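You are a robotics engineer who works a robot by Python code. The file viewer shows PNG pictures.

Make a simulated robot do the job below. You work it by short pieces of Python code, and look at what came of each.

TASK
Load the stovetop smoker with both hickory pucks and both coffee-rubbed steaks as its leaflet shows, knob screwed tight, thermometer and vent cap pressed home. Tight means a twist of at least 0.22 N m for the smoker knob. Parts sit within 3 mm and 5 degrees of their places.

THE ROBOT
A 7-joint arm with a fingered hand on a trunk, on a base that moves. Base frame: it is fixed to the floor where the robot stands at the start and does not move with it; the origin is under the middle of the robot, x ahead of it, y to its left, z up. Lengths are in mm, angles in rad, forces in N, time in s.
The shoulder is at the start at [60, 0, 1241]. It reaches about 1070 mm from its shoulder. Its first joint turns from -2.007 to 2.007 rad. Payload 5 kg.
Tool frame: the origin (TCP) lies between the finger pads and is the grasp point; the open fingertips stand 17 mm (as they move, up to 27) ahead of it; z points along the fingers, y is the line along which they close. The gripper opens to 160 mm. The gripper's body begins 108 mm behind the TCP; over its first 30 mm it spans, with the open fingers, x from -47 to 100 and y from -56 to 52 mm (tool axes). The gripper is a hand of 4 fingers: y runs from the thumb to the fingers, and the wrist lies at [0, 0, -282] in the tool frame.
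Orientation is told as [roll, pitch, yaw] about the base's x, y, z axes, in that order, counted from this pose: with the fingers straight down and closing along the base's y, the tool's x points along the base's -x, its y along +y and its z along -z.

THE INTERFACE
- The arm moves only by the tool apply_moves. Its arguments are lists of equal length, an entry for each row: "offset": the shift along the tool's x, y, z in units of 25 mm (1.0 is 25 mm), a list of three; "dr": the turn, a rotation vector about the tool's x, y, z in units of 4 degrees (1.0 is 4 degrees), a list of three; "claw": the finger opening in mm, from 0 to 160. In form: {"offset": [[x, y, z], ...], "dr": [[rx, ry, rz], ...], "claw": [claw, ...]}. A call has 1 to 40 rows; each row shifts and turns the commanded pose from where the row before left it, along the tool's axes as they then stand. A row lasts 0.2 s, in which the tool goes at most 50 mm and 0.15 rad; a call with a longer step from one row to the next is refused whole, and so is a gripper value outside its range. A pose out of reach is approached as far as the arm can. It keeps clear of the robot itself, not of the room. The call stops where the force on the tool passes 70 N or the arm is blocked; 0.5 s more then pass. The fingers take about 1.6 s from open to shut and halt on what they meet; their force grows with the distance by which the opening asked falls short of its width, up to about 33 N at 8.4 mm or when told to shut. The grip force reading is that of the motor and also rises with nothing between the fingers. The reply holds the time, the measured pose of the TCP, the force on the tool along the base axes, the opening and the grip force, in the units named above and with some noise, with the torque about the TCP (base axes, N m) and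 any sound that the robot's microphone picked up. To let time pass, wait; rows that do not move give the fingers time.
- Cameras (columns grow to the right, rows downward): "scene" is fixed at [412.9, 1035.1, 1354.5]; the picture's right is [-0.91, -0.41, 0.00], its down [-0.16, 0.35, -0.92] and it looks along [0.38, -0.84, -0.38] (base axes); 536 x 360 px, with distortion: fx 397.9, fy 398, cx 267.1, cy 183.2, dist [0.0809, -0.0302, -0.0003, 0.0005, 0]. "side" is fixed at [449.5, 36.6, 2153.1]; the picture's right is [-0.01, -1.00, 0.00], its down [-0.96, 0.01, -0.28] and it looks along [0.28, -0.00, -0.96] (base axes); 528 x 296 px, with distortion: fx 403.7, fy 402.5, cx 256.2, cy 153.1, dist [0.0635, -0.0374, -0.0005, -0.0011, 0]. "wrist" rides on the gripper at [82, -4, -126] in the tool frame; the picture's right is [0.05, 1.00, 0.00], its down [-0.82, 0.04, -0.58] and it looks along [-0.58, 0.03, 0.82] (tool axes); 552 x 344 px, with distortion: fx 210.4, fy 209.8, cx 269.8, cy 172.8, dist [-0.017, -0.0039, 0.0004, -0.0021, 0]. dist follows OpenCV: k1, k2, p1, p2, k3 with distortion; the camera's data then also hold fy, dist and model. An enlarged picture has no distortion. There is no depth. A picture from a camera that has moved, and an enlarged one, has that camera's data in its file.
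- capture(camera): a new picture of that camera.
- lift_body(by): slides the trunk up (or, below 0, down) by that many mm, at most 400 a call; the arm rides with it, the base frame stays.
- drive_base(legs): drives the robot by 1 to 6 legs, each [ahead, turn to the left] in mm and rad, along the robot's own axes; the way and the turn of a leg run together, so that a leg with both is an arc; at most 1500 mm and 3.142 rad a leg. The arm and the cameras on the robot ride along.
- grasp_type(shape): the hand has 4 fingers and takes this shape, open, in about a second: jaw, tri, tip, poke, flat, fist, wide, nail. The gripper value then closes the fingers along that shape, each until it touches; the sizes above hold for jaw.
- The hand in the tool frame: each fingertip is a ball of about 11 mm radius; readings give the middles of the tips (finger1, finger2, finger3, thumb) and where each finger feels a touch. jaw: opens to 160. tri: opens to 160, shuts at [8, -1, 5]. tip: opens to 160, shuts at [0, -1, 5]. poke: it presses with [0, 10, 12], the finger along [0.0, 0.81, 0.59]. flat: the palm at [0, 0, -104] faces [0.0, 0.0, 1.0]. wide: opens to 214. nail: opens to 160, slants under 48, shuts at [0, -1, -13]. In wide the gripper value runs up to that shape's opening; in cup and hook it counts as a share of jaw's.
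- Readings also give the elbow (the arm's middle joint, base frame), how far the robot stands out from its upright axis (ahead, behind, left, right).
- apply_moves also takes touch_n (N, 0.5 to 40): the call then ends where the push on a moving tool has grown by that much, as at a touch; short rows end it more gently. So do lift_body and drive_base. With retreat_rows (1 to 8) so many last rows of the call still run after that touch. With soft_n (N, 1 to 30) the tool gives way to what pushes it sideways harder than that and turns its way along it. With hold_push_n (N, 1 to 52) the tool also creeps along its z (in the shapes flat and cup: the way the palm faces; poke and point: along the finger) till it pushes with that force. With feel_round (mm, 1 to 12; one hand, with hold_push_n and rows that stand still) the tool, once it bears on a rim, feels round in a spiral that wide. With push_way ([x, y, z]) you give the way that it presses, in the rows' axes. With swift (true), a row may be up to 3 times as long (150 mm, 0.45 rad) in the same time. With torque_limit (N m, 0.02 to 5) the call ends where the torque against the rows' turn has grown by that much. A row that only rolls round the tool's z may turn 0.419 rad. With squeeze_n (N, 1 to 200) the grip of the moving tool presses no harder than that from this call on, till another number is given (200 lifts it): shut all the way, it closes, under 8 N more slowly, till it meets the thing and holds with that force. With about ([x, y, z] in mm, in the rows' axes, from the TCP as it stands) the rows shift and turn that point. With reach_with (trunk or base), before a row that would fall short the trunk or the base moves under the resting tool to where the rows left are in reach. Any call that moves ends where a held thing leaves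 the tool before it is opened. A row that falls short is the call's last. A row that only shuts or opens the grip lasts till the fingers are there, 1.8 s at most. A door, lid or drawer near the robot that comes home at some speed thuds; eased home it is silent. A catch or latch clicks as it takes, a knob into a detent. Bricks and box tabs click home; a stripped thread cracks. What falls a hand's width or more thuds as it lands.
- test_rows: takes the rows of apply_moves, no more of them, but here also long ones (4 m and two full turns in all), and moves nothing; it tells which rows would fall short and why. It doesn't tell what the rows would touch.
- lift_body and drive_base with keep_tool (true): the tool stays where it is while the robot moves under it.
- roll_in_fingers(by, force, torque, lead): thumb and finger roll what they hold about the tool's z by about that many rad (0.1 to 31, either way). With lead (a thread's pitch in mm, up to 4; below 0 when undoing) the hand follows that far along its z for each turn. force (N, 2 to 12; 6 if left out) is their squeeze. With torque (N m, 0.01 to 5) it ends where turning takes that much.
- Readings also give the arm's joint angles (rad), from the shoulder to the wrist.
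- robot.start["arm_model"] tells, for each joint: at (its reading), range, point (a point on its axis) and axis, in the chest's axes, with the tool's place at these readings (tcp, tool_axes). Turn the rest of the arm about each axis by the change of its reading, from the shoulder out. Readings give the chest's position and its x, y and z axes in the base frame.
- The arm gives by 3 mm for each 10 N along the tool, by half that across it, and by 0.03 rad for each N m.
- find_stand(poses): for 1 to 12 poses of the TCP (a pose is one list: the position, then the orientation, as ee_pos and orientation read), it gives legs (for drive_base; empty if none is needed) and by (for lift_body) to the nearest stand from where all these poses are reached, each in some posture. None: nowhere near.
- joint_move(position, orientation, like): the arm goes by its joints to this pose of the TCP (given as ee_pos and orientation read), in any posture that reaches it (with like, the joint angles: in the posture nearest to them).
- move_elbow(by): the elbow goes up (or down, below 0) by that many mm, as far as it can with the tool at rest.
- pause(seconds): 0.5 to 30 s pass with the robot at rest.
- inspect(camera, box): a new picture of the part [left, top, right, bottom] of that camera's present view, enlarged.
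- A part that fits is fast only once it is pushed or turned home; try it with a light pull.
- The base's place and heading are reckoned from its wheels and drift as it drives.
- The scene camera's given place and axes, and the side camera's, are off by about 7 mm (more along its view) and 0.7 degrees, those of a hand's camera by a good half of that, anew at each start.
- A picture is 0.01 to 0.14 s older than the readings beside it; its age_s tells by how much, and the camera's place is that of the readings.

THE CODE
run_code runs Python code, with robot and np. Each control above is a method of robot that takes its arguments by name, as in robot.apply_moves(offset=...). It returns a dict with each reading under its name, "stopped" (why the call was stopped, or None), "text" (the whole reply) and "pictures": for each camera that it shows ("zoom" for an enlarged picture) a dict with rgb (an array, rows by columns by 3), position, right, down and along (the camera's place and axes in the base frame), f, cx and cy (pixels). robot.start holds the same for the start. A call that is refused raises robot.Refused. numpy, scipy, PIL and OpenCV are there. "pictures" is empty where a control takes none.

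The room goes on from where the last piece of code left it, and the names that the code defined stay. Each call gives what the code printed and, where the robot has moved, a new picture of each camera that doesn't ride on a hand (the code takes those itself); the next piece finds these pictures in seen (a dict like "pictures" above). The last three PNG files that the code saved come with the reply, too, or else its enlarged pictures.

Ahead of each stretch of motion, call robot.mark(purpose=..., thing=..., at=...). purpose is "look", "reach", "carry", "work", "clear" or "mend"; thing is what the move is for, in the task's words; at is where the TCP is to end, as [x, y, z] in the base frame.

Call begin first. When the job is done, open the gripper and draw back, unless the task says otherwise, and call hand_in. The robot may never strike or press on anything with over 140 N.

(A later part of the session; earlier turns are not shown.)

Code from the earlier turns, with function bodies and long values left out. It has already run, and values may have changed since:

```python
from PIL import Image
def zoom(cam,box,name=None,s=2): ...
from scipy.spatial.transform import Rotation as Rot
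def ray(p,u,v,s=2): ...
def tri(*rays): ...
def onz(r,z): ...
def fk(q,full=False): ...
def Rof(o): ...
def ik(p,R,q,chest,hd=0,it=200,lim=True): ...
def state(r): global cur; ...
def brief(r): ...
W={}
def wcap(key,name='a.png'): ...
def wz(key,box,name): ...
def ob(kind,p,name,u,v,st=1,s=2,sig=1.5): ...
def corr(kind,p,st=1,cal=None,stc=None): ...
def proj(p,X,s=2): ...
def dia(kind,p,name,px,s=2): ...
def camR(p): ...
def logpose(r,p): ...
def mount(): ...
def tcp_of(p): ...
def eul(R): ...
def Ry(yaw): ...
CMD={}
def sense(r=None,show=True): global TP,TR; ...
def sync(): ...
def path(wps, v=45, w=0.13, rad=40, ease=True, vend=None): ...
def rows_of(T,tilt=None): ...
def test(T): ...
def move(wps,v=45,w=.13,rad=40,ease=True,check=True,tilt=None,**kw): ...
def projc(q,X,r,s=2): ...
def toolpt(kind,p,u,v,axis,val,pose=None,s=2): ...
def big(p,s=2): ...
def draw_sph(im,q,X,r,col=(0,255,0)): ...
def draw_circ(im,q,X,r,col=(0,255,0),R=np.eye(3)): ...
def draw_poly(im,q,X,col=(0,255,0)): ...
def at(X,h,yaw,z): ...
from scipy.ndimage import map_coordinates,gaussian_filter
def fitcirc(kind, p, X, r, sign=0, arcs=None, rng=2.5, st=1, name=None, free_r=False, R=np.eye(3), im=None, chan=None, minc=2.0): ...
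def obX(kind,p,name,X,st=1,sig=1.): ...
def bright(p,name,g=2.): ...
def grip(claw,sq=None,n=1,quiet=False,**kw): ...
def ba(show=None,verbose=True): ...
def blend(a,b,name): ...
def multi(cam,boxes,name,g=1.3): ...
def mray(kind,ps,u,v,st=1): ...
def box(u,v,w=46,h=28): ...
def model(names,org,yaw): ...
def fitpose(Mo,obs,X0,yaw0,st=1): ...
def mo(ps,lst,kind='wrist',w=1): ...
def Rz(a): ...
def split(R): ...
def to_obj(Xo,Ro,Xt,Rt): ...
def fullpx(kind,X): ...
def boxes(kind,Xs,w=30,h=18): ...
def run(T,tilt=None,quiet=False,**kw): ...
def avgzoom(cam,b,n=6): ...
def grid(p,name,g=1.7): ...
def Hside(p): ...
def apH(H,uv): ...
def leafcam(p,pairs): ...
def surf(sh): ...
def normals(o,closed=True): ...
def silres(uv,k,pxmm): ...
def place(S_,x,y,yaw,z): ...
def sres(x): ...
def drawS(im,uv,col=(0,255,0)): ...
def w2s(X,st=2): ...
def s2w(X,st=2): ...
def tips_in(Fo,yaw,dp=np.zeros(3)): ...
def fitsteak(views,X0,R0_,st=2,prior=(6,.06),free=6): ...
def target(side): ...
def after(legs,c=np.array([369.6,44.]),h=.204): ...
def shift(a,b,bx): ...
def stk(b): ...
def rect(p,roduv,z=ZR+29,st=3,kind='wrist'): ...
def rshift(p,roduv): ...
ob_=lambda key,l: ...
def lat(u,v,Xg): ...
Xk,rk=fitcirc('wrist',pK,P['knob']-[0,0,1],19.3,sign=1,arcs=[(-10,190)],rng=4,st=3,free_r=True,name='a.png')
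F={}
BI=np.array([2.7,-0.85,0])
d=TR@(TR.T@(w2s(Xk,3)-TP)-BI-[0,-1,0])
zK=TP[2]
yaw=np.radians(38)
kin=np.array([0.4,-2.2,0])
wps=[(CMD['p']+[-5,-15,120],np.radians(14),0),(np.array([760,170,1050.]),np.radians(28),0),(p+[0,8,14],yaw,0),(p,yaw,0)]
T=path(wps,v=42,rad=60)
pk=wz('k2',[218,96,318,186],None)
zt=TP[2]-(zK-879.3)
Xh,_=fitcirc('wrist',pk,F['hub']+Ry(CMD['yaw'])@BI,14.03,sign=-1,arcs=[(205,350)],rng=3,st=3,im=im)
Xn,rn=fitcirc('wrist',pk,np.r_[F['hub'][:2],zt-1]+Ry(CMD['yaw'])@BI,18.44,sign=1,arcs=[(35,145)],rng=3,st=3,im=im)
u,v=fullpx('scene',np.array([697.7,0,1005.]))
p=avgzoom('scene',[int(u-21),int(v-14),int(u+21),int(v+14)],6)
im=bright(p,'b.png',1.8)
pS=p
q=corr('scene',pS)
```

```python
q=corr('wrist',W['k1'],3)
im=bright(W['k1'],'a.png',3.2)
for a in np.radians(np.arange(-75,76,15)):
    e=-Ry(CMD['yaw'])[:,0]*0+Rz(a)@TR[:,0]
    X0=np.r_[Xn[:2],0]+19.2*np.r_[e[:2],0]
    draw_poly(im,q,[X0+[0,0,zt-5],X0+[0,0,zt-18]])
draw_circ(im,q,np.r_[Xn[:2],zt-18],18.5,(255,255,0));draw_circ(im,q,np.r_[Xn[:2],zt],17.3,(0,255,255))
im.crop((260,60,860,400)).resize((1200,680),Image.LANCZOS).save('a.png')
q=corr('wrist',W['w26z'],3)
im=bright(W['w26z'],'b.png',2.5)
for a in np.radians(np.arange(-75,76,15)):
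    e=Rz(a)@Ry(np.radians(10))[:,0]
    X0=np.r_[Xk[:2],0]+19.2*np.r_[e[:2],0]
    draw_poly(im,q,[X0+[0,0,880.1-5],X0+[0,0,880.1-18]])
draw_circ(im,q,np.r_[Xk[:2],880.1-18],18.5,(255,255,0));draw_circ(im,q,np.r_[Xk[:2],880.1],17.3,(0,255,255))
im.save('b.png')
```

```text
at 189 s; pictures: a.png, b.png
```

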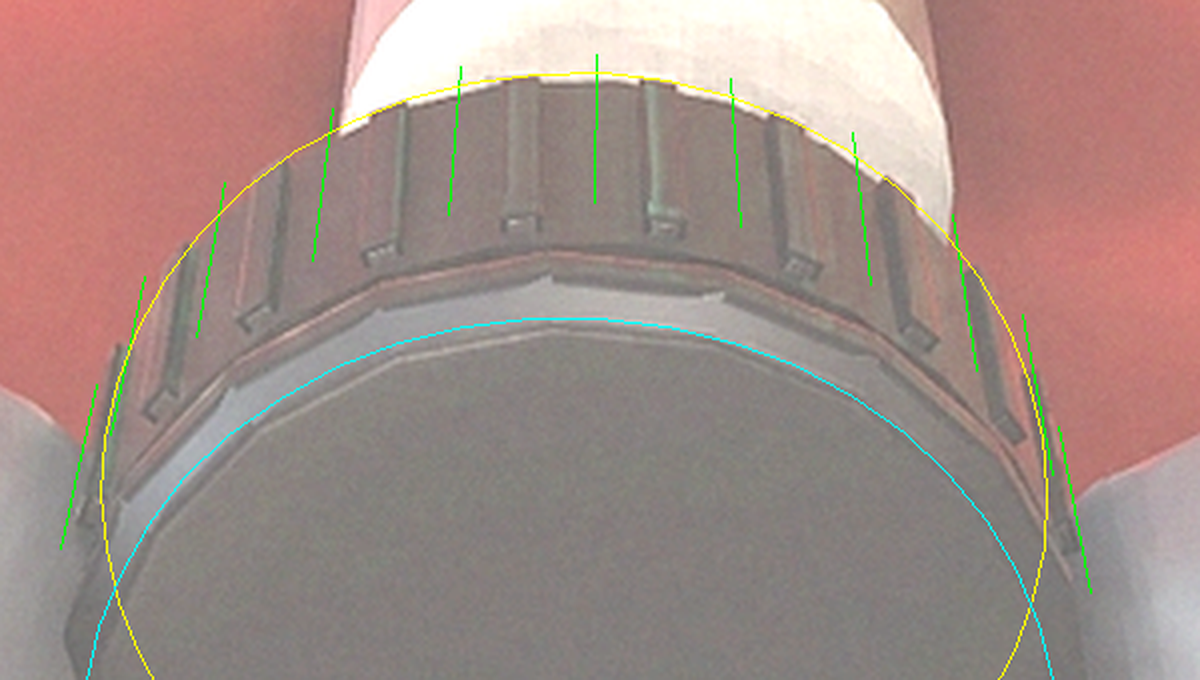

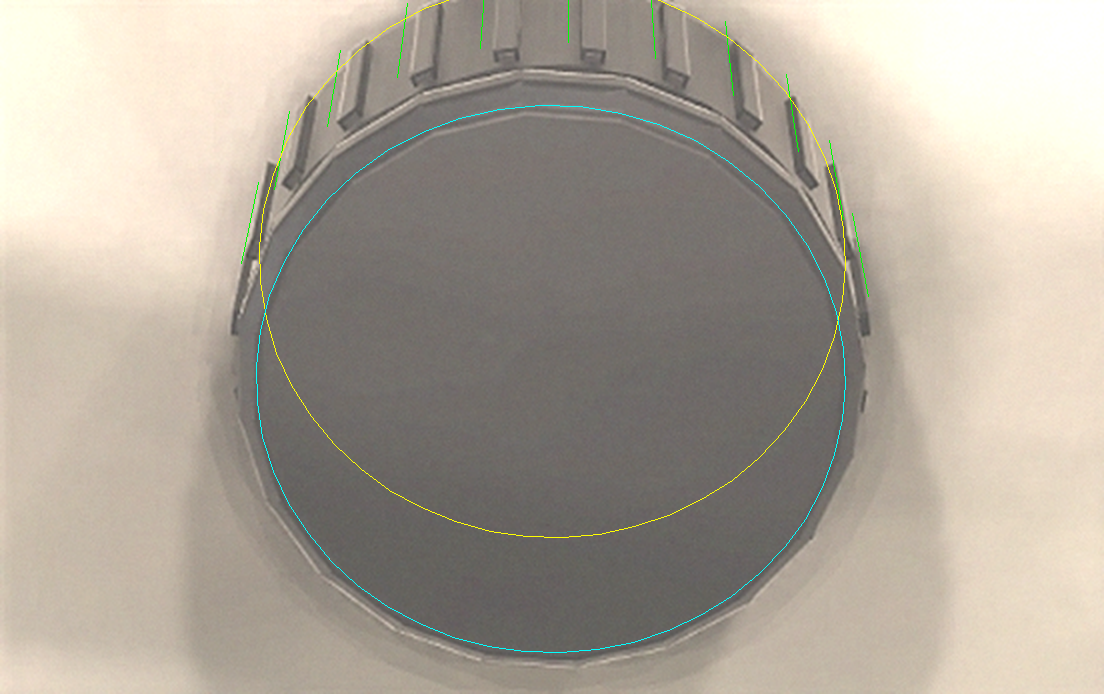

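```python
dK=zK-879.3
def knobmeas(name='a.png',arcs=[(215,335)]):
    sense(show=False)
    pk=wz('k2',[218,96,318,186],None);im=bright(pk,name,2.5);zt=TP[2]-dK
    Xh,_=fitcirc('wrist',pk,F['hub']+Ry(CMD['yaw'])@BI,14.03,sign=-1,arcs=arcs,rng=2,st=3,im=im)
    Xn,rn=fitcirc('wrist',pk,s2w(TP+TR@[3.13,-3.11,1.35],3),18.44,sign=1,arcs=[(35,145)],rng=1.5,st=3,im=im)
    im.save(name);print('knob-hub',Xn-Xh);return Xn-Xh
r=move([(CMD['p']+[-1.3,2.7,-9],None,0)],v=5)
e=knobmeas()
```

```text
t 190.7 pos [697.7, 3.2, 1019.4] ori [0.0, 0.006, 0.667] F [-0.1, -1.0, -0.2] T [0.01, -0.01, -0.03] w 30.8 ff 11.8 stop None
 q [0.651, 0.195, 0.367, 2.402, -0.305, 0.654, -2.381] tips [[30.1, 105.0, 0.9], [0.2, 21.5, 6.2], [-30.5, 94.8, 4.5], [-0.3, -30.1, 3.7]] chest [291.7, 28.6, 1240.7]
  {'touch': [None, [-1.6, 14.5, 6.7], None, [0.2, -21.5, 3.8]], "joints allow a turn about the tool's z of": [6.283, -1.222]}
cam-tcp [ 696.9    4.3 1018.1] [  0.   5. 667.] minus cmd [ 1.5  0.2 -0.9] [-3.  4.  4.]
fit [694.42  -0.38 978.29] r 14.03 n 39 mad 0.0
fit [ 694.5     0.48 1016.76] r 18.44 n 34 mad 0.07
knob-hub [ 0.08  0.86 38.47]
at 191 s; pictures: scene, side, a.png
```

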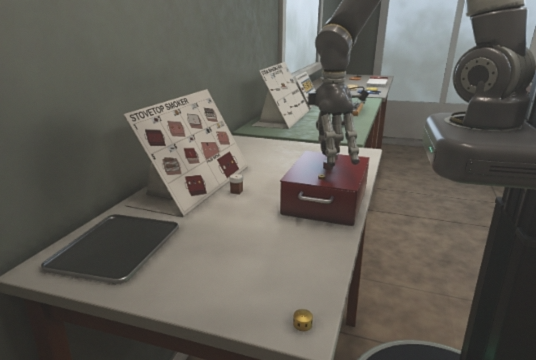

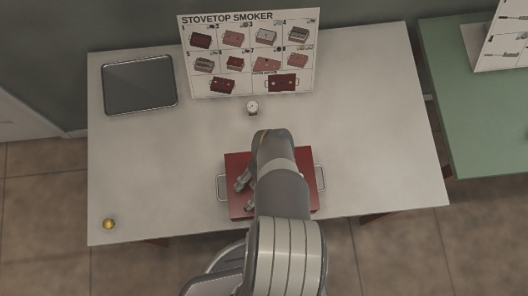

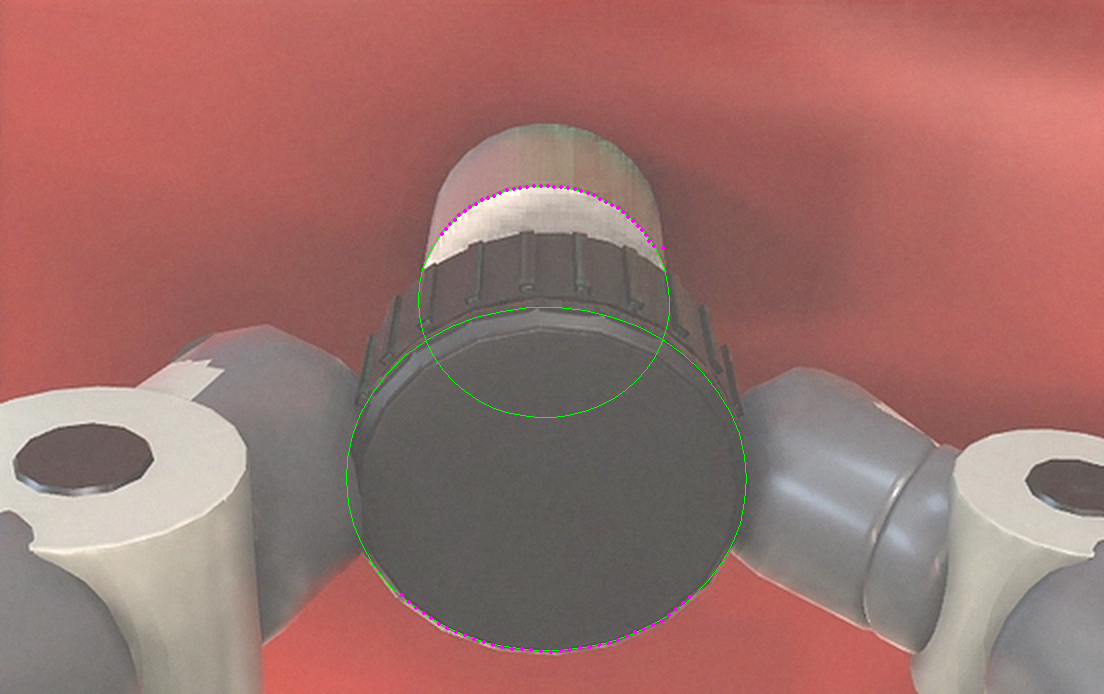

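```python
p=CMD['p']+[0,-0.4,-2]
r=move([(p,None,0),(p+[0,0,-17],None,0)],v=2,rad=1,touch_n=2.5)
print(CMD['p'])
e=knobmeas(arcs=[(235,305)])
u,v=fullpx('scene',np.array([697.7,0,995.]));p=avgzoom('scene',[int(u-21),int(v-14),int(u+21),int(v+14)],4);im=bright(p,'b.png',1.8)
```

```text
t 192.9 pos [698.0, 3.9, 1008.3] ori [0.002, 0.006, 0.667] F [0.7, -0.7, -1.4] T [0.07, 0.05, 0.0] w 30.9 ff 12.1 stop stopped in row 8: the force on the tool changed by as much as was asked; the commanded pose now lies on the row's line, as far along as the tool got
 q [0.642, 0.227, 0.356, 2.407, -0.318, 0.616, -2.351] tips [[30.1, 105.0, 0.9], [0.2, 21.5, 6.2], [-30.5, 94.8, 4.5], [-0.3, -30.1, 3.7]] chest [291.8, 28.6, 1240.7]
  {'touch': [None, [-0.6, 15.1, 5.8], None, [1.2, -20.7, 2.9]], "joints allow a turn about the tool's z of": [6.283, -1.222], 'stopped in row 8': "the force on the tool changed by as much as was asked; the commanded pose now lies on the row's line, as far along as the tool got"}
cam-tcp [ 698.     3.2 1007.1] [  1.   5. 666.] minus cmd [ 2.7 -0.5  7.1] [-2.  4.  3.]
[ 695.36    3.72 1007.12]
fit [695.56  -1.02 978.29] r 14.03 n 7 mad 0.04
fit [ 695.7    -0.7  1005.78] r 18.44 n 34 mad 0.07
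knob-hub [ 0.14  0.32 27.49]
at 193 s; pictures: scene, side, a.png, b.png
```

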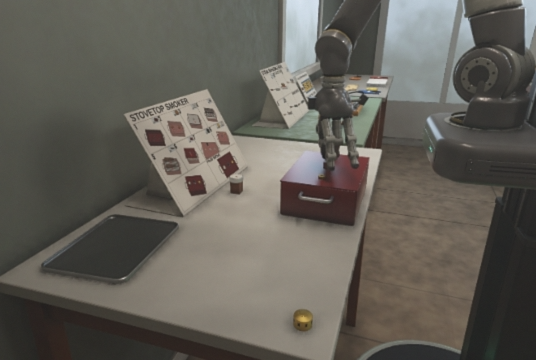

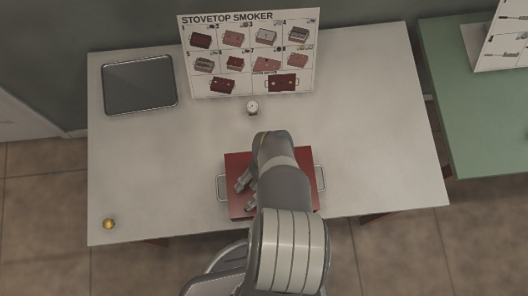

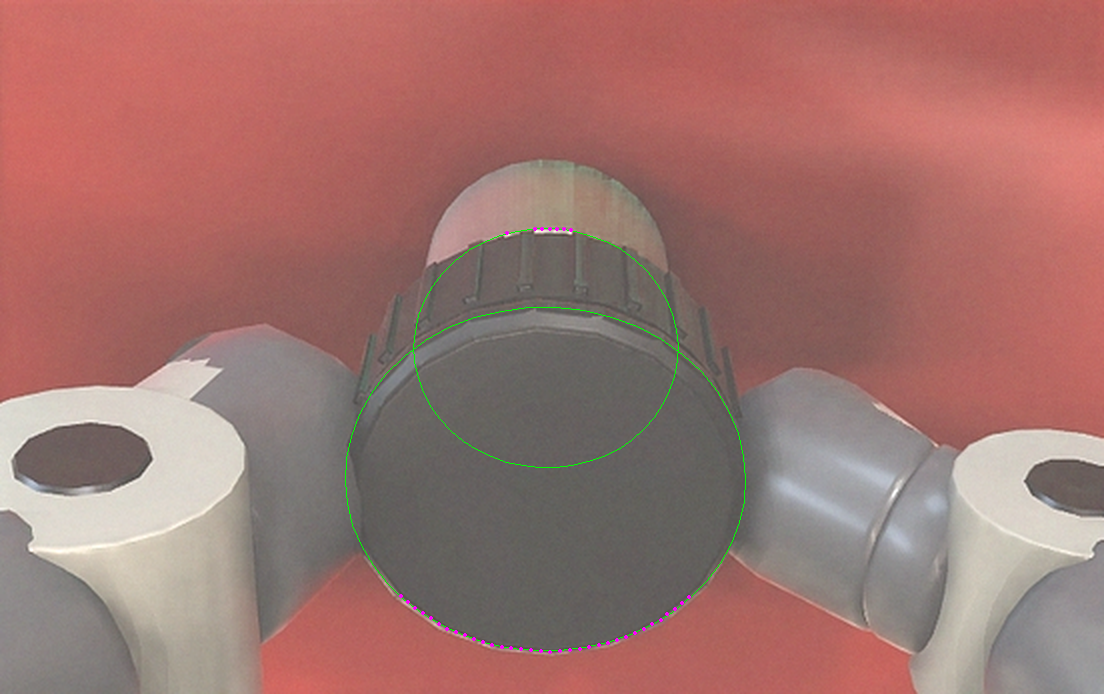

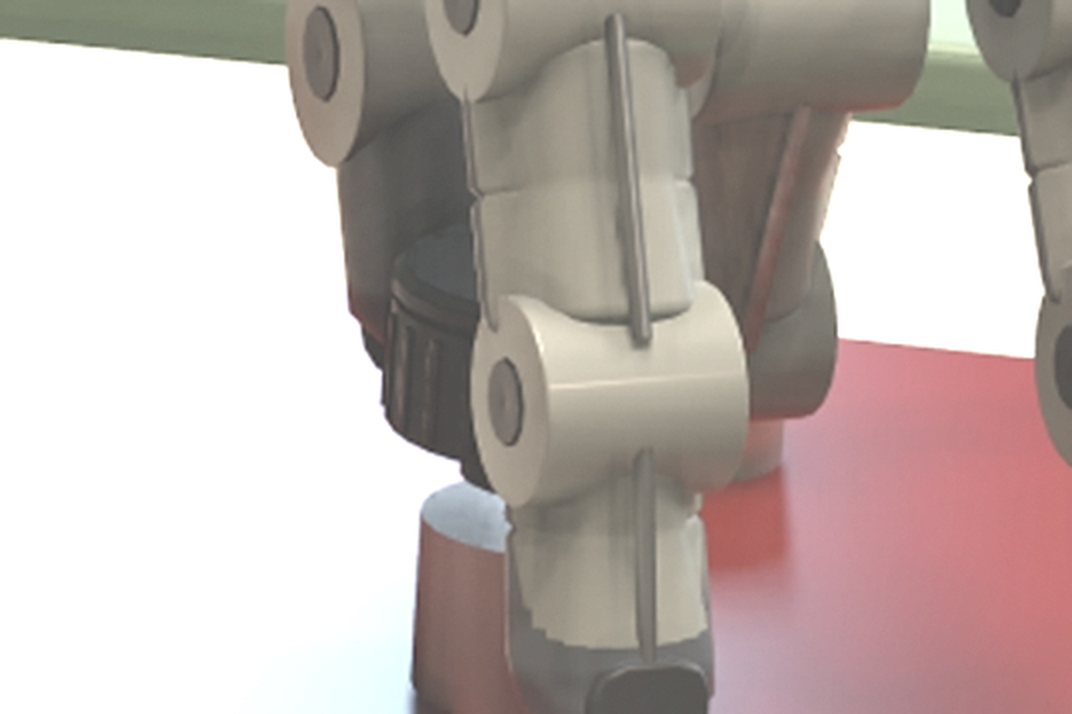

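```python
robot.mark(purpose='work',thing='smoker knob',at=[698,0,1002])
def turn(ang,step,ab,pre=0,claw=0,**kw):
    n=int(np.ceil(abs(ang)/step-1e-9));a=ang/n
    if ab is not None: kw['about']=list(map(float,ab))
    r=state(robot.apply_moves(offset=[[0,0,0]]*(n+pre),dr=[[0,0,0]]*pre+[[0,0,a/np.radians(4)]]*n,claw=[claw]*(n+pre),**kw));brief(r);sense(r,show=False)
    print('cam-tcp',TP.round(1),(eul(TR)*1000).round(0),'knob axis',(TP+TR@np.array([0.2,-2.6,0])).round(1));return r
r=turn(2.0,0.14,[0.2,-2.6,0],pre=2,hold_push_n=4,torque_limit=0.2,squeeze_n=18)
print(r['text'])
u,v=fullpx('scene',np.array([697.7,0,995.]));bxK=[int(u-21),int(v-14),int(u+21),int(v+14)];p=avgzoom('scene',bxK,4);im=bright(p,'b.png',1.8)
pk=wz('k3',[218,96,318,186],None);im=bright(pk,'a.png',2.5)
```

```text
t 196.8 pos [702.3, -2.3, 1006.6] ori [-0.002, -0.007, -1.331] F [-1.8, -6.5, 3.9] T [-0.05, 0.04, 0.06] w 30.6 ff 18.1 stop None
 q [0.291, 0.223, -0.023, 2.396, -0.155, 0.606, -0.506] tips [[30.2, 104.3, 0.3], [0.6, 20.7, 6.1], [-30.5, 94.8, 4.5], [-0.8, -30.8, 3.7]] chest [291.1, 28.1, 1241.0]
  {'touch': [None, [-1.3, 13.5, 6.3], None, [0.8, -21.2, 4.0]], "joints allow a turn about the tool's z of": [5.585, -3.316]}
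cam-tcp [ 702.6   -1.  1006.9] [   -0.    -5. -1331.] knob axis [ 700.    -1.4 1006.9]
time: 196.8
ee_pos: [702.3, -2.3, 1006.6]
orientation: [-0.002, -0.007, -1.331]
ft_force: [-1.8, -6.5, 3.9]
torque: [-0.05, 0.04, 0.06]
grip_width: 30.6
finger_force: 18.1
shape: tip
fingertips: [[30.2, 104.3, 0.3], [0.6, 20.7, 6.1], [-30.5, 94.8, 4.5], [-0.8, -30.8, 3.7]]
touch: [-, [-1.3, 13.5, 6.3], -, [0.8, -21.2, 4.0]]
joint angles: [0.291, 0.223, -0.023, 2.396, -0.155, 0.606, -0.506]
elbow: [472.9, 28.5, 1607.4]
joints allow a turn about the tool's z of: [5.585, -3.316]
trunk travel left (down, up): [-850.0, 140.0]
robot x, y, heading: [293.0, 21.9, 0.199]
stands out: [516.0, 302.0, 345.0, 345.0]
chest position: [291.1, 28.1, 1241.0]
chest axes: [[0.9798, 0.1997, 0.0003], [-0.1997, 0.9798, 0.0004], [-0.0002, -0.0004, 1.0]]
at 197 s; pictures: scene, side, b.png, a.png
```

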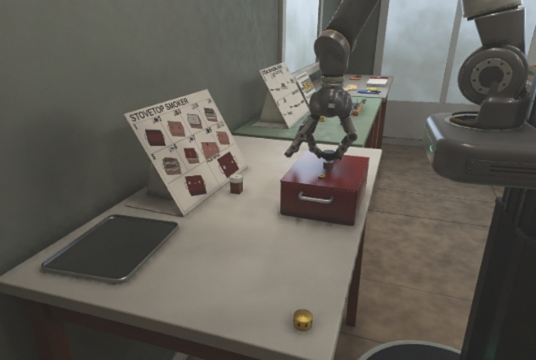

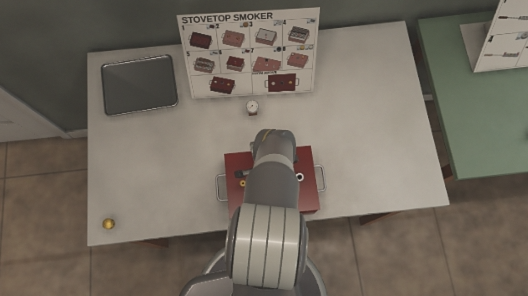

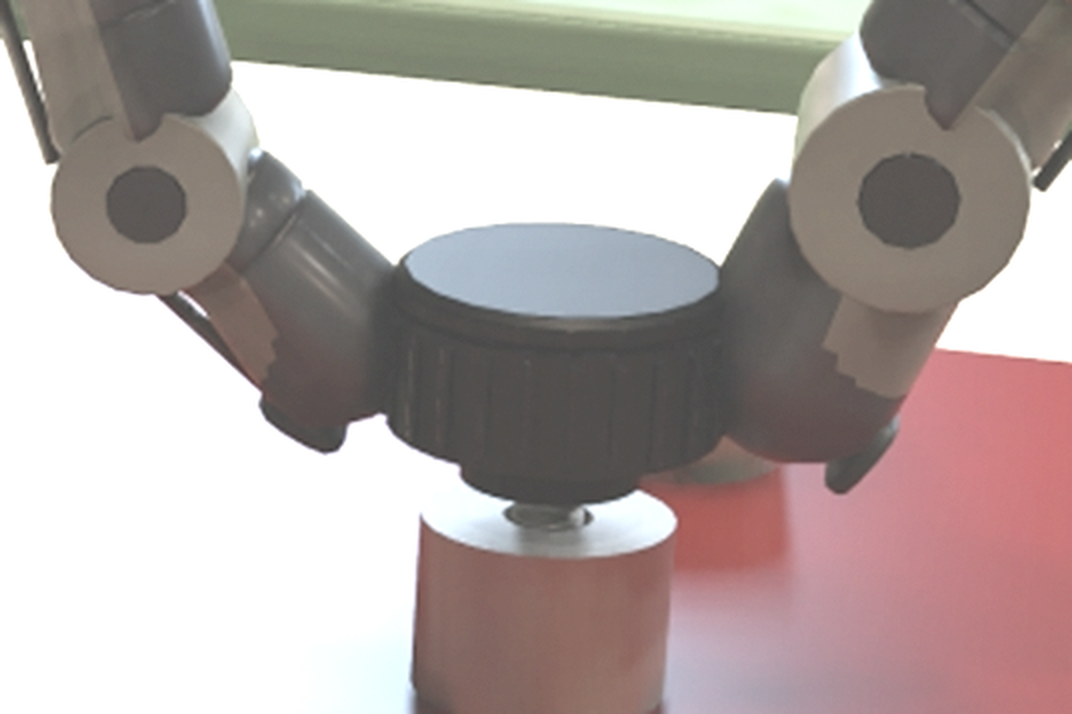

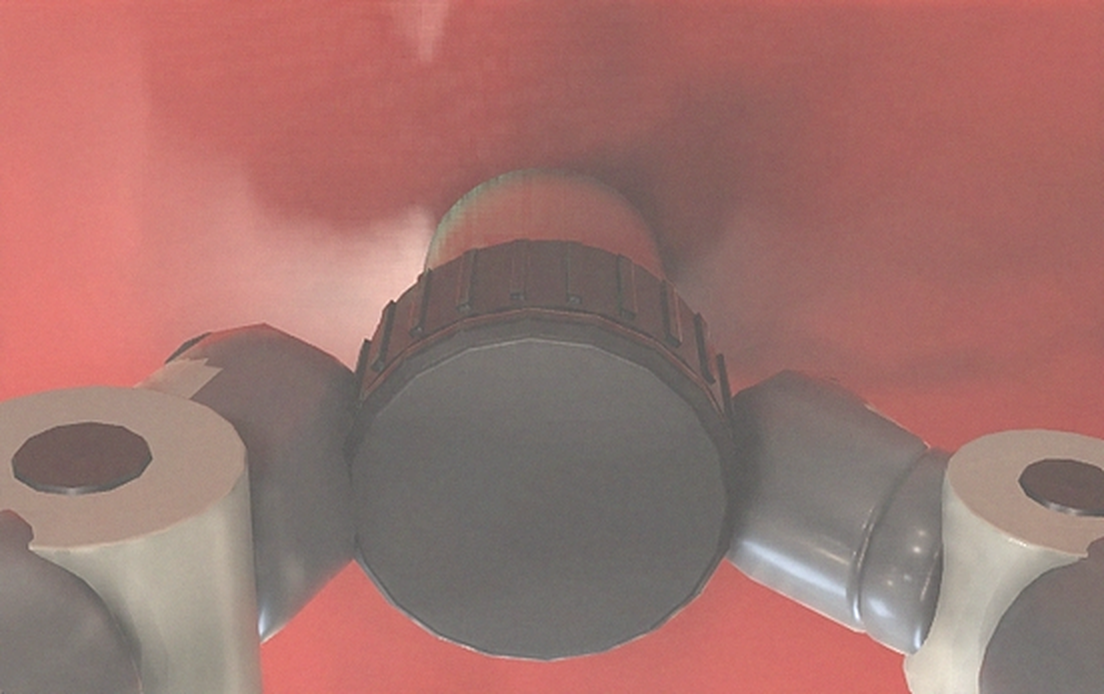

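```python
def knobz(name='b.png'):
    p=avgzoom('scene',bxK,4);im=bright(p,name,1.8);q=corr('scene',p)
    G=gaussian_filter(p['rgb'].astype(float).mean(2),.7)
    # far edge of the top against the bright table
    best=[]
    for z in np.arange(998,1010,0.05):
        n=np.array([0.27,-0.96,0]);X=np.array([[*(F['rod'][:2]+17.2*(Rz(a)@n)[:2]),z] for a in np.radians(np.arange(-35,36,5))]);uv=proj(q,X,1)
        best.append((np.median(map_coordinates(G,[uv[:,1]-.7,uv[:,0]],order=1)-map_coordinates(G,[uv[:,1]+.7,uv[:,0]],order=1)),z))
    s,z=max(best);draw_circ(im,q,np.r_[F['rod'][:2],z],17.2);draw_circ(im,q,np.r_[F['rod'][:2],z-22.5],10,(255,0,0));im.save(name);print('knob top',round(z,2),round(s,1));return z
knobz()
def turn2(ang,step,ab,shift=(0,0,0),ns=3,claw=0,**kw):
    n=int(np.ceil(abs(ang)/step-1e-9));a=ang/n;off=[];R=TR.copy()
    for i in range(n):
        off.append((R.T@np.array(shift,float)/ns/25).tolist() if i<ns else [0,0,0]);R=R@Rot.from_rotvec([0,0,a]).as_matrix()
    if ab is not None: kw['about']=list(map(float,ab))
    r=state(robot.apply_moves(offset=off,dr=[[0,0,a/np.radians(4)]]*n,claw=[claw]*n,**kw));brief(r);sense(r,show=False)
    print('cam-tcp',TP.round(1),(eul(TR)*1000).round(0),'F tool',(TR.T@np.array(r['ft_force'])).round(1));return r
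r=turn2(3.25,0.145,[0.0,-3.0,0],shift=(-0.3,-1.2,0),hold_push_n=3,torque_limit=0.2)
knobz('c.png')
```

```text
knob top 1007.1 35.4
t 201.8 pos [694.6, 1.1, 1005.6] ori [0.007, -0.001, 1.704] F [-1.3, 3.8, 2.1] T [-0.02, 0.01, 0.06] w 30.6 ff 18.2 stop None
 q [-0.333, 0.274, -0.693, 2.412, 0.175, 0.635, 2.414] tips [[30.2, 104.3, 0.3], [-0.5, 21.9, 6.6], [-30.5, 94.8, 4.5], [0.6, -29.7, 3.5]] chest [290.2, 28.4, 1239.4]
  {'touch': [None, [-0.4, 15.1, 5.5], None, [0.6, -21.0, 3.1]], "joints allow a turn about the tool's z of": [2.269, -6.283]}
cam-tcp [ 695.2    0.6 1006. ] [   6.   -1. 1704.] F tool [-3.9  0.8 -2.1]
knob top 1006.4 41.1
at 202 s; pictures: scene, side, b.png, c.png
```

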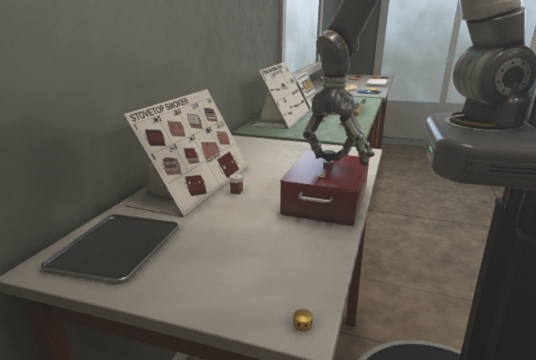

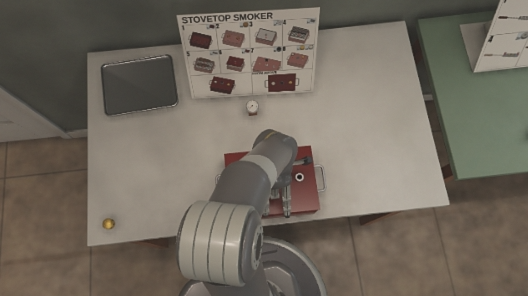

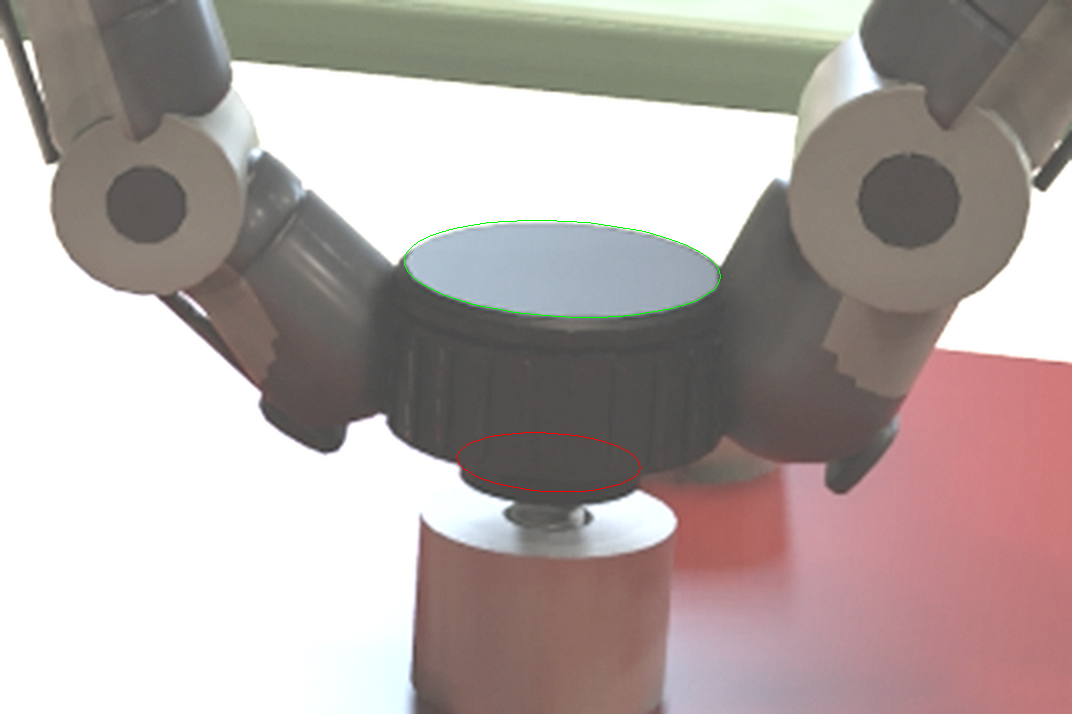

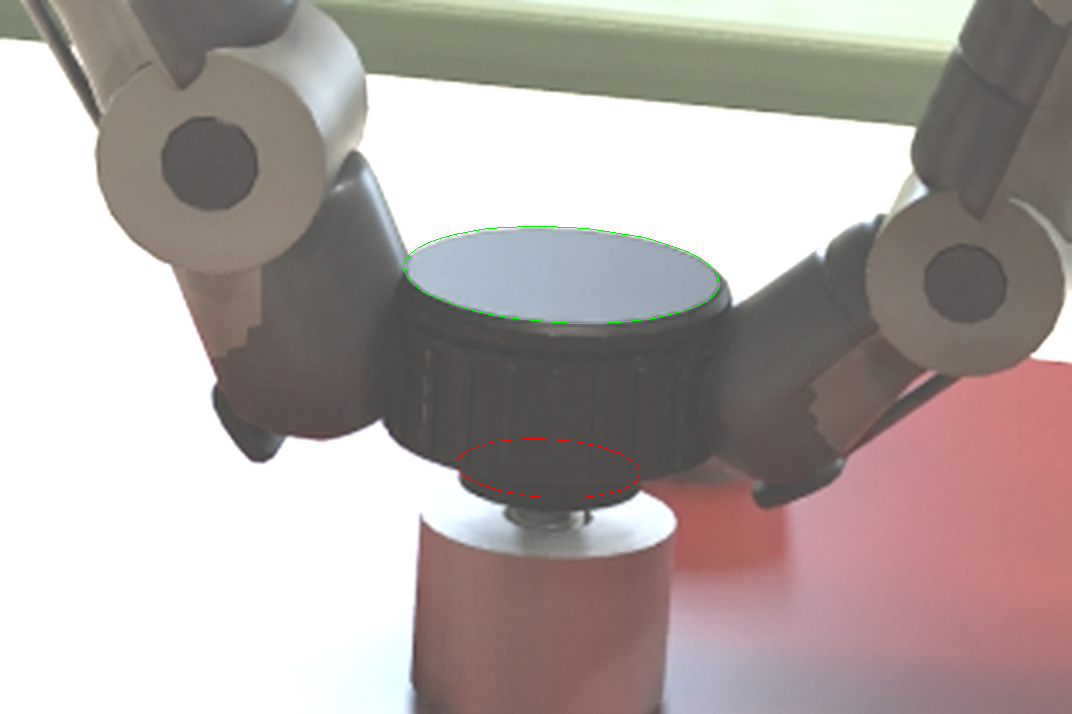

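```python
r=state(robot.roll_in_fingers(by=9,force=8,torque=0.16,lead=1.25));print(r['text']);sense(r,show=False)
knobz('b.png')
pk=wz('k3',[198,86,338,206],None);im=bright(pk,'a.png',2.5)
```

```text
time: 243.2
ee_pos: [698.6, -0.8, 1004.9]
orientation: [-0.003, 0.002, 2.113]
ft_force: [1.2, 0.2, 0.4]
mean force: [0.01, 0.01, 0.03]
torque: [-0.01, 0.0, -0.03]
grip_width: 39.3
finger_force: 0.1
shape: tip
fingertips: [[30.1, 123.9, -12.9], [0.0, 32.0, 7.0], [-30.5, 123.8, -15.4], [-0.3, -33.7, 3.7]]
joint angles: [-0.911, 0.915, -1.463, 2.412, 0.833, 1.211, 1.114]
elbow: [521.3, 300.6, 1474.0]
trunk travel left (down, up): [-850.0, 140.0]
robot x, y, heading: [293.1, 21.9, 0.199]
stands out: [477.0, 302.0, 345.0, 345.0]
chest position: [290.5, 28.0, 1239.3]
chest axes: [[0.9798, 0.1999, -0.0001], [-0.1999, 0.9798, -0.0001], [0.0, 0.0001, 1.0]]
fingers rolled: 9.006
strokes: 5
knob top 1004.65 38.4
at 243 s; pictures: scene, side, b.png, a.png
```

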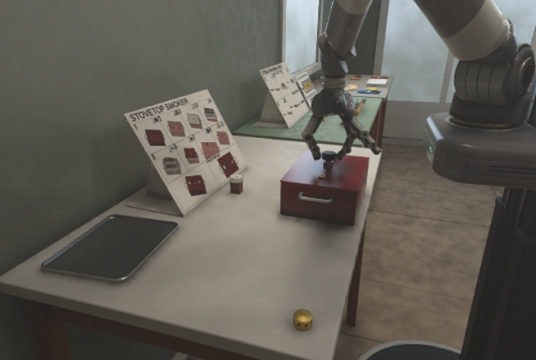

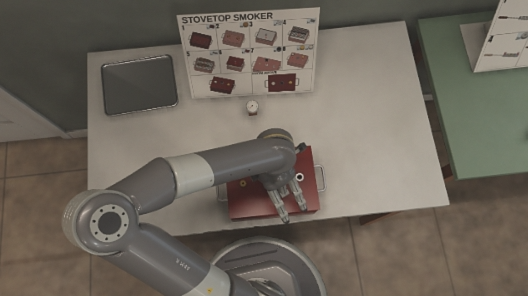

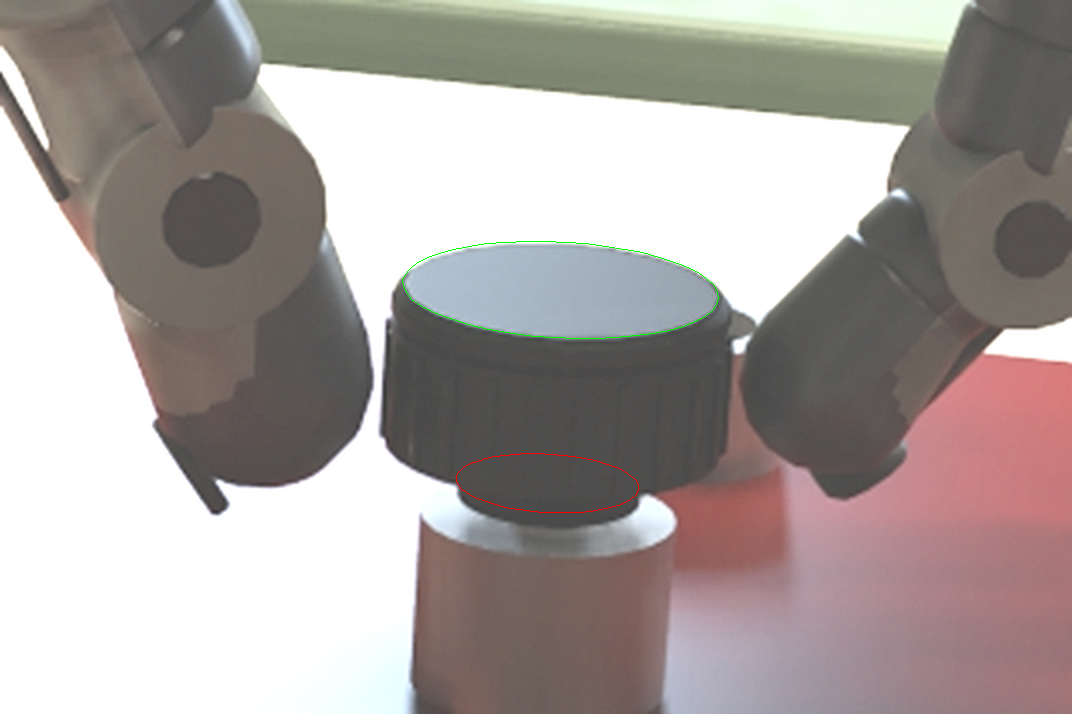

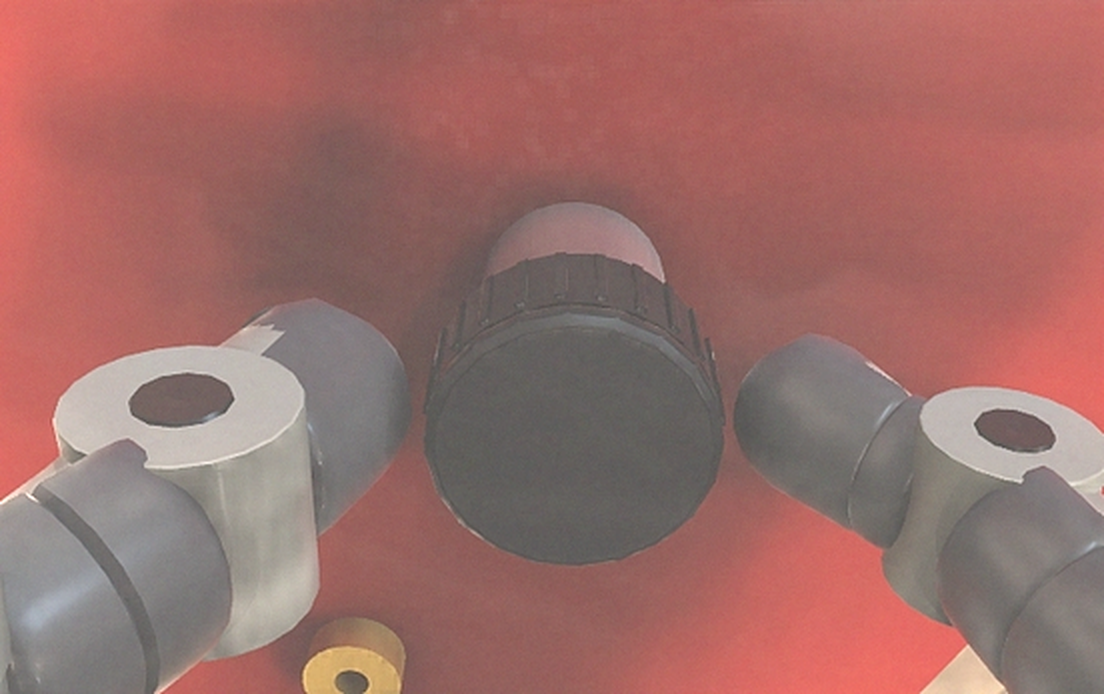

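```python
im=bright(pk,'a.png',2.5)
Xn,rn=fitcirc('wrist',pk,s2w(TP+TR@[2.7,-1,1.35],3),18.44,sign=1,arcs=[(20,160)],rng=2,st=3,im=im)
kt=TR.T@(w2s(Xn,3)-TP)-BI;print(kt, TP[2]-1004.65)
for a in (-4.0,-4.6):
    n=12;print(robot.test_rows(offset=[[0,0,0]]*n,dr=[[0,0,a/n/np.radians(4)]]*n,claw=[48]*n)['text'])
print([(j['range']) for j in robot.start['arm_model']['joints']] if 'joints' in robot.start['arm_model'] else robot.start['arm_model'])
```

```text
fit [ 696.44   -0.38 1002.13] r 18.44 n 44 mad 0.09
[-2.36  1.26  1.34] -1.1866649092619355
every row is in reach
fingertips at the last pose, as now bent (base frame): [[689.0, 126.0, 1017.0], [704.0, 31.0, 997.0], [748.0, 117.0, 1020.0], [693.0, -33.0, 1000.0]]
every row is in reach
fingertips at the last pose, as now bent (base frame): [[619.0, 99.0, 1017.0], [685.0, 29.0, 997.0], [674.0, 125.0, 1019.0], [712.0, -30.0, 1000.0]]
{'at': [0.62779, 0.11973, 0.02793, 1.85528, -0.39462, 1.37846, -2.5604], 'range': [[-1.95477, 1.95477], [-0.31416, 2.70526], [-2.56563, 2.56563], [0.03491, 2.56563], [-2.86234, 2.86234], [-2.86234, 2.86234], [-3.00197, 3.00197]], 'point': [[60.0, 0.0, -99.9], [60.0, 0.0, 0.1], [71.2, -8.1, 115.3], [129.8, -49.3, 379.5], [238.1, -123.4, 366.3], [441.1, -261.9, 261.2], [441.1, -261.9, 191.2]], 'axis': [[0.0, 0.0, -1.0], [0.5874, 0.8093, 0.0], [0.0967, -0.0702, 0.9928], [0.5647, 0.8253, 0.0033], [0.7595, -0.5181, -0.3933], [0.7238, 0.4754, -0.5002], [0.0001, -0.0001, -1.0]], 'slides': [False, False, False, False, False, False, False], 'tcp': [441.1, -261.9, -20.5], 'tool_axes': [[-1.0, 0.0001, -0.0001], [0.0001, 1.0, -0.0001], [0.0001, -0.0001, -1.0]]}
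at 243 s; pictures: scene, side, a.png
```

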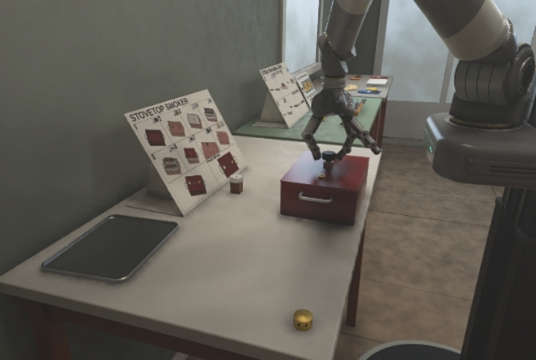

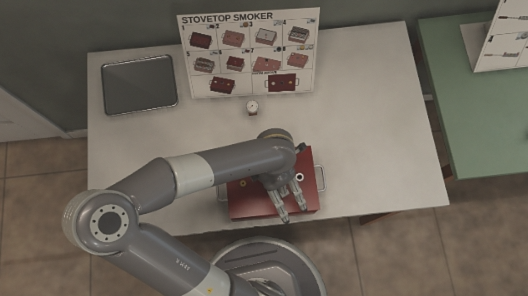

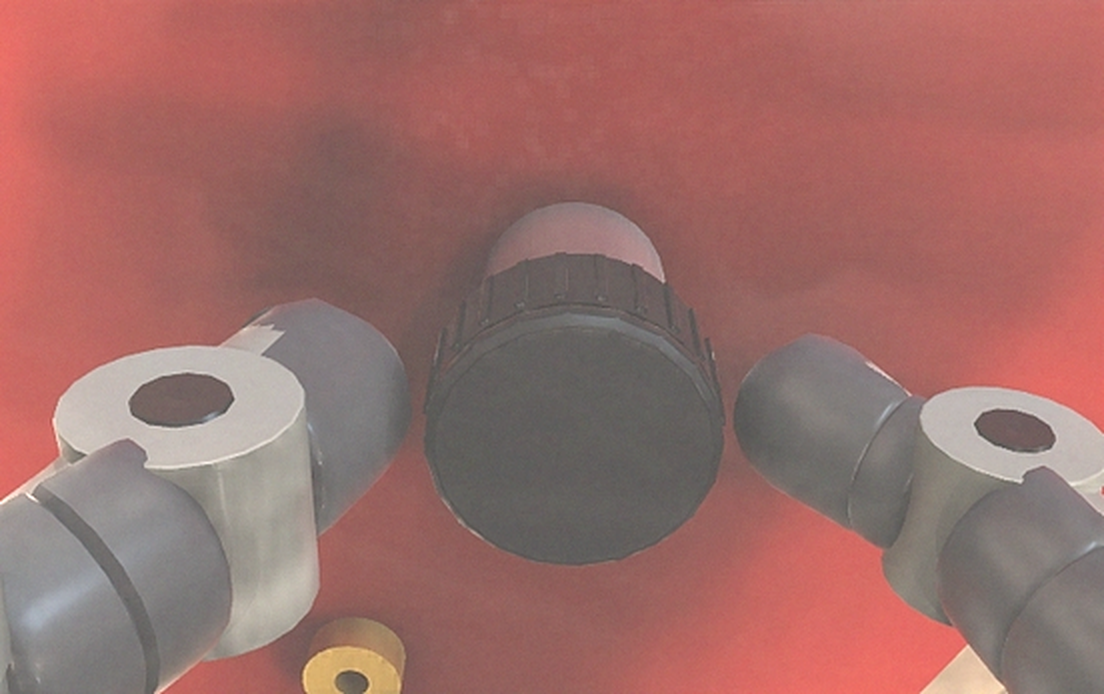

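```python
def roll(ang,claw,step=0.36,**kw):
    n=int(np.ceil(abs(ang)/step))+1;w=np.ones(n);w[0]=.5;w[-1]=.5;w=w/w.sum()*ang
    r=state(robot.apply_moves(offset=[[0,0,0]]*n,dr=[[0,0,a/np.radians(4)] for a in w],claw=[claw]*n,**kw));brief(r);sense(r,show=False);return r
r=roll(-4.0,47)
r=grip(0,12,n=4,quiet=True);brief(r)
r=roll(5.8,0,step=0.3,hold_push_n=2,torque_limit=0.16)
knobz('b.png')
```

```text
t 246.3 pos [698.1, -1.0, 1005.2] ori [0.003, -0.01, -0.165] F [0.2, 0.8, 0.0] T [-0.04, -0.02, 0.02] w 46.2 ff 0.0 stop None
 q [-0.241, 0.258, -0.597, 2.416, 0.143, 0.606, -1.957] tips [[29.3, 125.3, -14.5], [0.0, 34.2, 5.9], [-30.0, 125.2, -15.4], [-0.1, -36.2, 5.5]] chest [290.4, 28.1, 1239.2]
  {"joints allow a turn about the tool's z of": [6.283, -1.222]}
t 248.4 pos [698.2, -1.0, 1004.7] ori [0.003, -0.01, -0.166] F [0.3, -0.2, -0.8] T [0.0, 0.03, -0.03] w 31.4 ff 12.1 stop None
 q [-0.243, 0.26, -0.597, 2.416, 0.145, 0.604, -1.955] tips [[30.0, 100.1, 1.6], [0.4, 25.3, 6.2], [-29.5, 99.6, 2.6], [-0.1, -28.1, 4.4]] chest [290.6, 27.9, 1239.2]
  {'mean force': [0.03, -0.43, 0.06], 'touch': [None, [1.4, 17.9, 6.2], None, [-1.7, -18.6, 4.3]], "joints allow a turn about the tool's z of": [6.283, -1.222]}
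t 253.5 pos [697.8, -0.5, 1002.2] ori [0.0, -0.007, 0.312] F [-0.4, -1.4, 1.4] T [-0.02, -0.01, 0.03] w 31.0 ff 11.8 stop None
 q [-0.923, 1.264, -1.593, 2.414, 0.869, 1.621, 2.648] tips [[29.2, 95.0, 3.3], [0.4, 25.3, 6.2], [-30.2, 95.2, 4.0], [0.2, -26.5, 4.3]] chest [290.2, 28.1, 1239.2]
  {'touch': [None, [0.3, 17.2, 5.8], None, [-1.1, -17.6, 4.8]], "joints allow a turn about the tool's z of": [0.873, -6.283]}
knob top 998.6 0.3
at 254 s; pictures: scene, side, b.png
```

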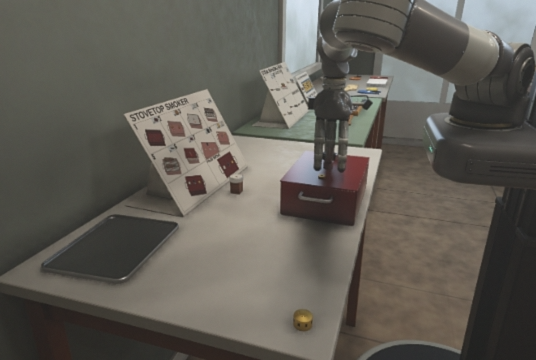

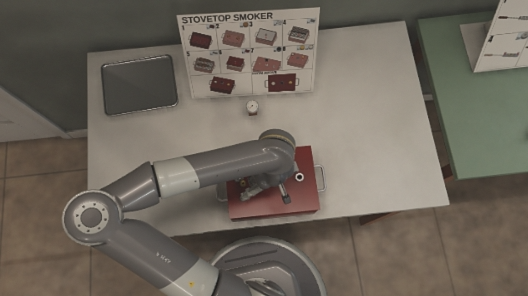

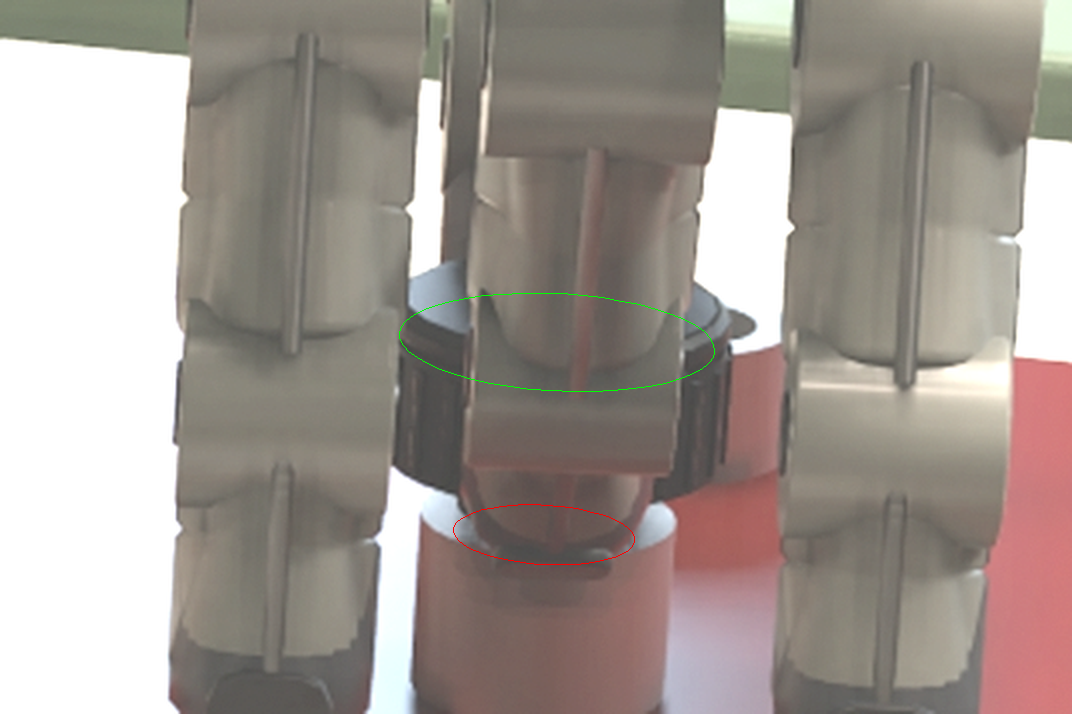

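```python
r=grip(47,n=1,quiet=True);brief(r)
assert r['grip_width']>40
r=roll(-6.6,47)
r=grip(0,14,n=4,quiet=True);brief(r)
r=roll(5.2,0,step=0.26,hold_push_n=2,torque_limit=0.13)
knobz('b.png')
```

```text
t 255.0 pos [699.1, -1.4, 1001.6] ori [0.003, -0.006, 0.316] F [-0.8, 0.0, -0.5] T [0.02, 0.01, -0.02] w 46.3 ff 0.0 stop None
 q [-0.922, 1.26, -1.59, 2.414, 0.871, 1.621, 2.642] tips [[30.1, 120.7, -11.5], [0.1, 34.2, 5.8], [-29.6, 123.0, -14.1], [0.6, -35.5, 3.8]] chest [290.5, 28.0, 1239.2]
  {'mean force': [-0.24, -0.33, 1.29], "joints allow a turn about the tool's z of": [0.873, -6.283]}
t 259.4 pos [698.7, -1.1, 1001.3] ori [0.0, -0.006, 0.639] F [0.2, -0.7, 0.3] T [-0.01, 0.01, 0.0] w 46.3 ff 0.0 stop None
 q [0.017, 0.239, -0.321, 2.416, 0.021, 0.579, -2.634] tips [[30.6, 125.2, -15.4], [0.1, 34.2, 5.8], [-29.8, 125.5, -14.3], [0.6, -35.5, 3.8]] chest [290.5, 27.9, 1239.8]
  {"joints allow a turn about the tool's z of": [6.283, -1.222]}
t 261.1 pos [697.9, 0.1, 1001.3] ori [0.003, -0.007, 0.634] F [0.2, 0.4, 0.0] T [0.0, 0.01, 0.03] w 31.8 ff 14.0 stop None
 q [0.017, 0.241, -0.321, 2.414, 0.023, 0.579, -2.63] tips [[29.5, 105.5, -0.9], [-0.5, 25.5, 6.0], [-29.9, 105.1, -1.3], [-0.7, -28.5, 4.4]] chest [290.6, 27.9, 1239.8]
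  {'mean force': [-0.09, -0.14, 0.08], 'touch': [None, [-1.6, 18.4, 5.9], None, [2.8, -17.6, 4.1]], "joints allow a turn about the tool's z of": [6.283, -1.222]}
t 265.9 pos [697.7, -0.5, 998.8] ori [-0.005, 0.003, 1.708] F [-0.8, -0.3, 3.0] T [-0.03, 0.05, 0.03] w 31.7 ff 14.3 stop None
 q [-0.881, 0.815, -1.393, 2.414, 0.819, 1.084, 1.606] tips [[29.9, 95.7, 3.5], [-0.5, 25.5, 6.0], [-30.6, 96.5, 5.6], [-0.7, -28.5, 4.4]] chest [290.4, 28.0, 1239.8]
  {'touch': [None, [-0.8, 18.1, 6.1], None, [2.1, -17.8, 3.5]], "joints allow a turn about the tool's z of": [2.269, -6.283]}
knob top 1002.45 43.1
at 266 s; pictures: scene, side, b.png
```

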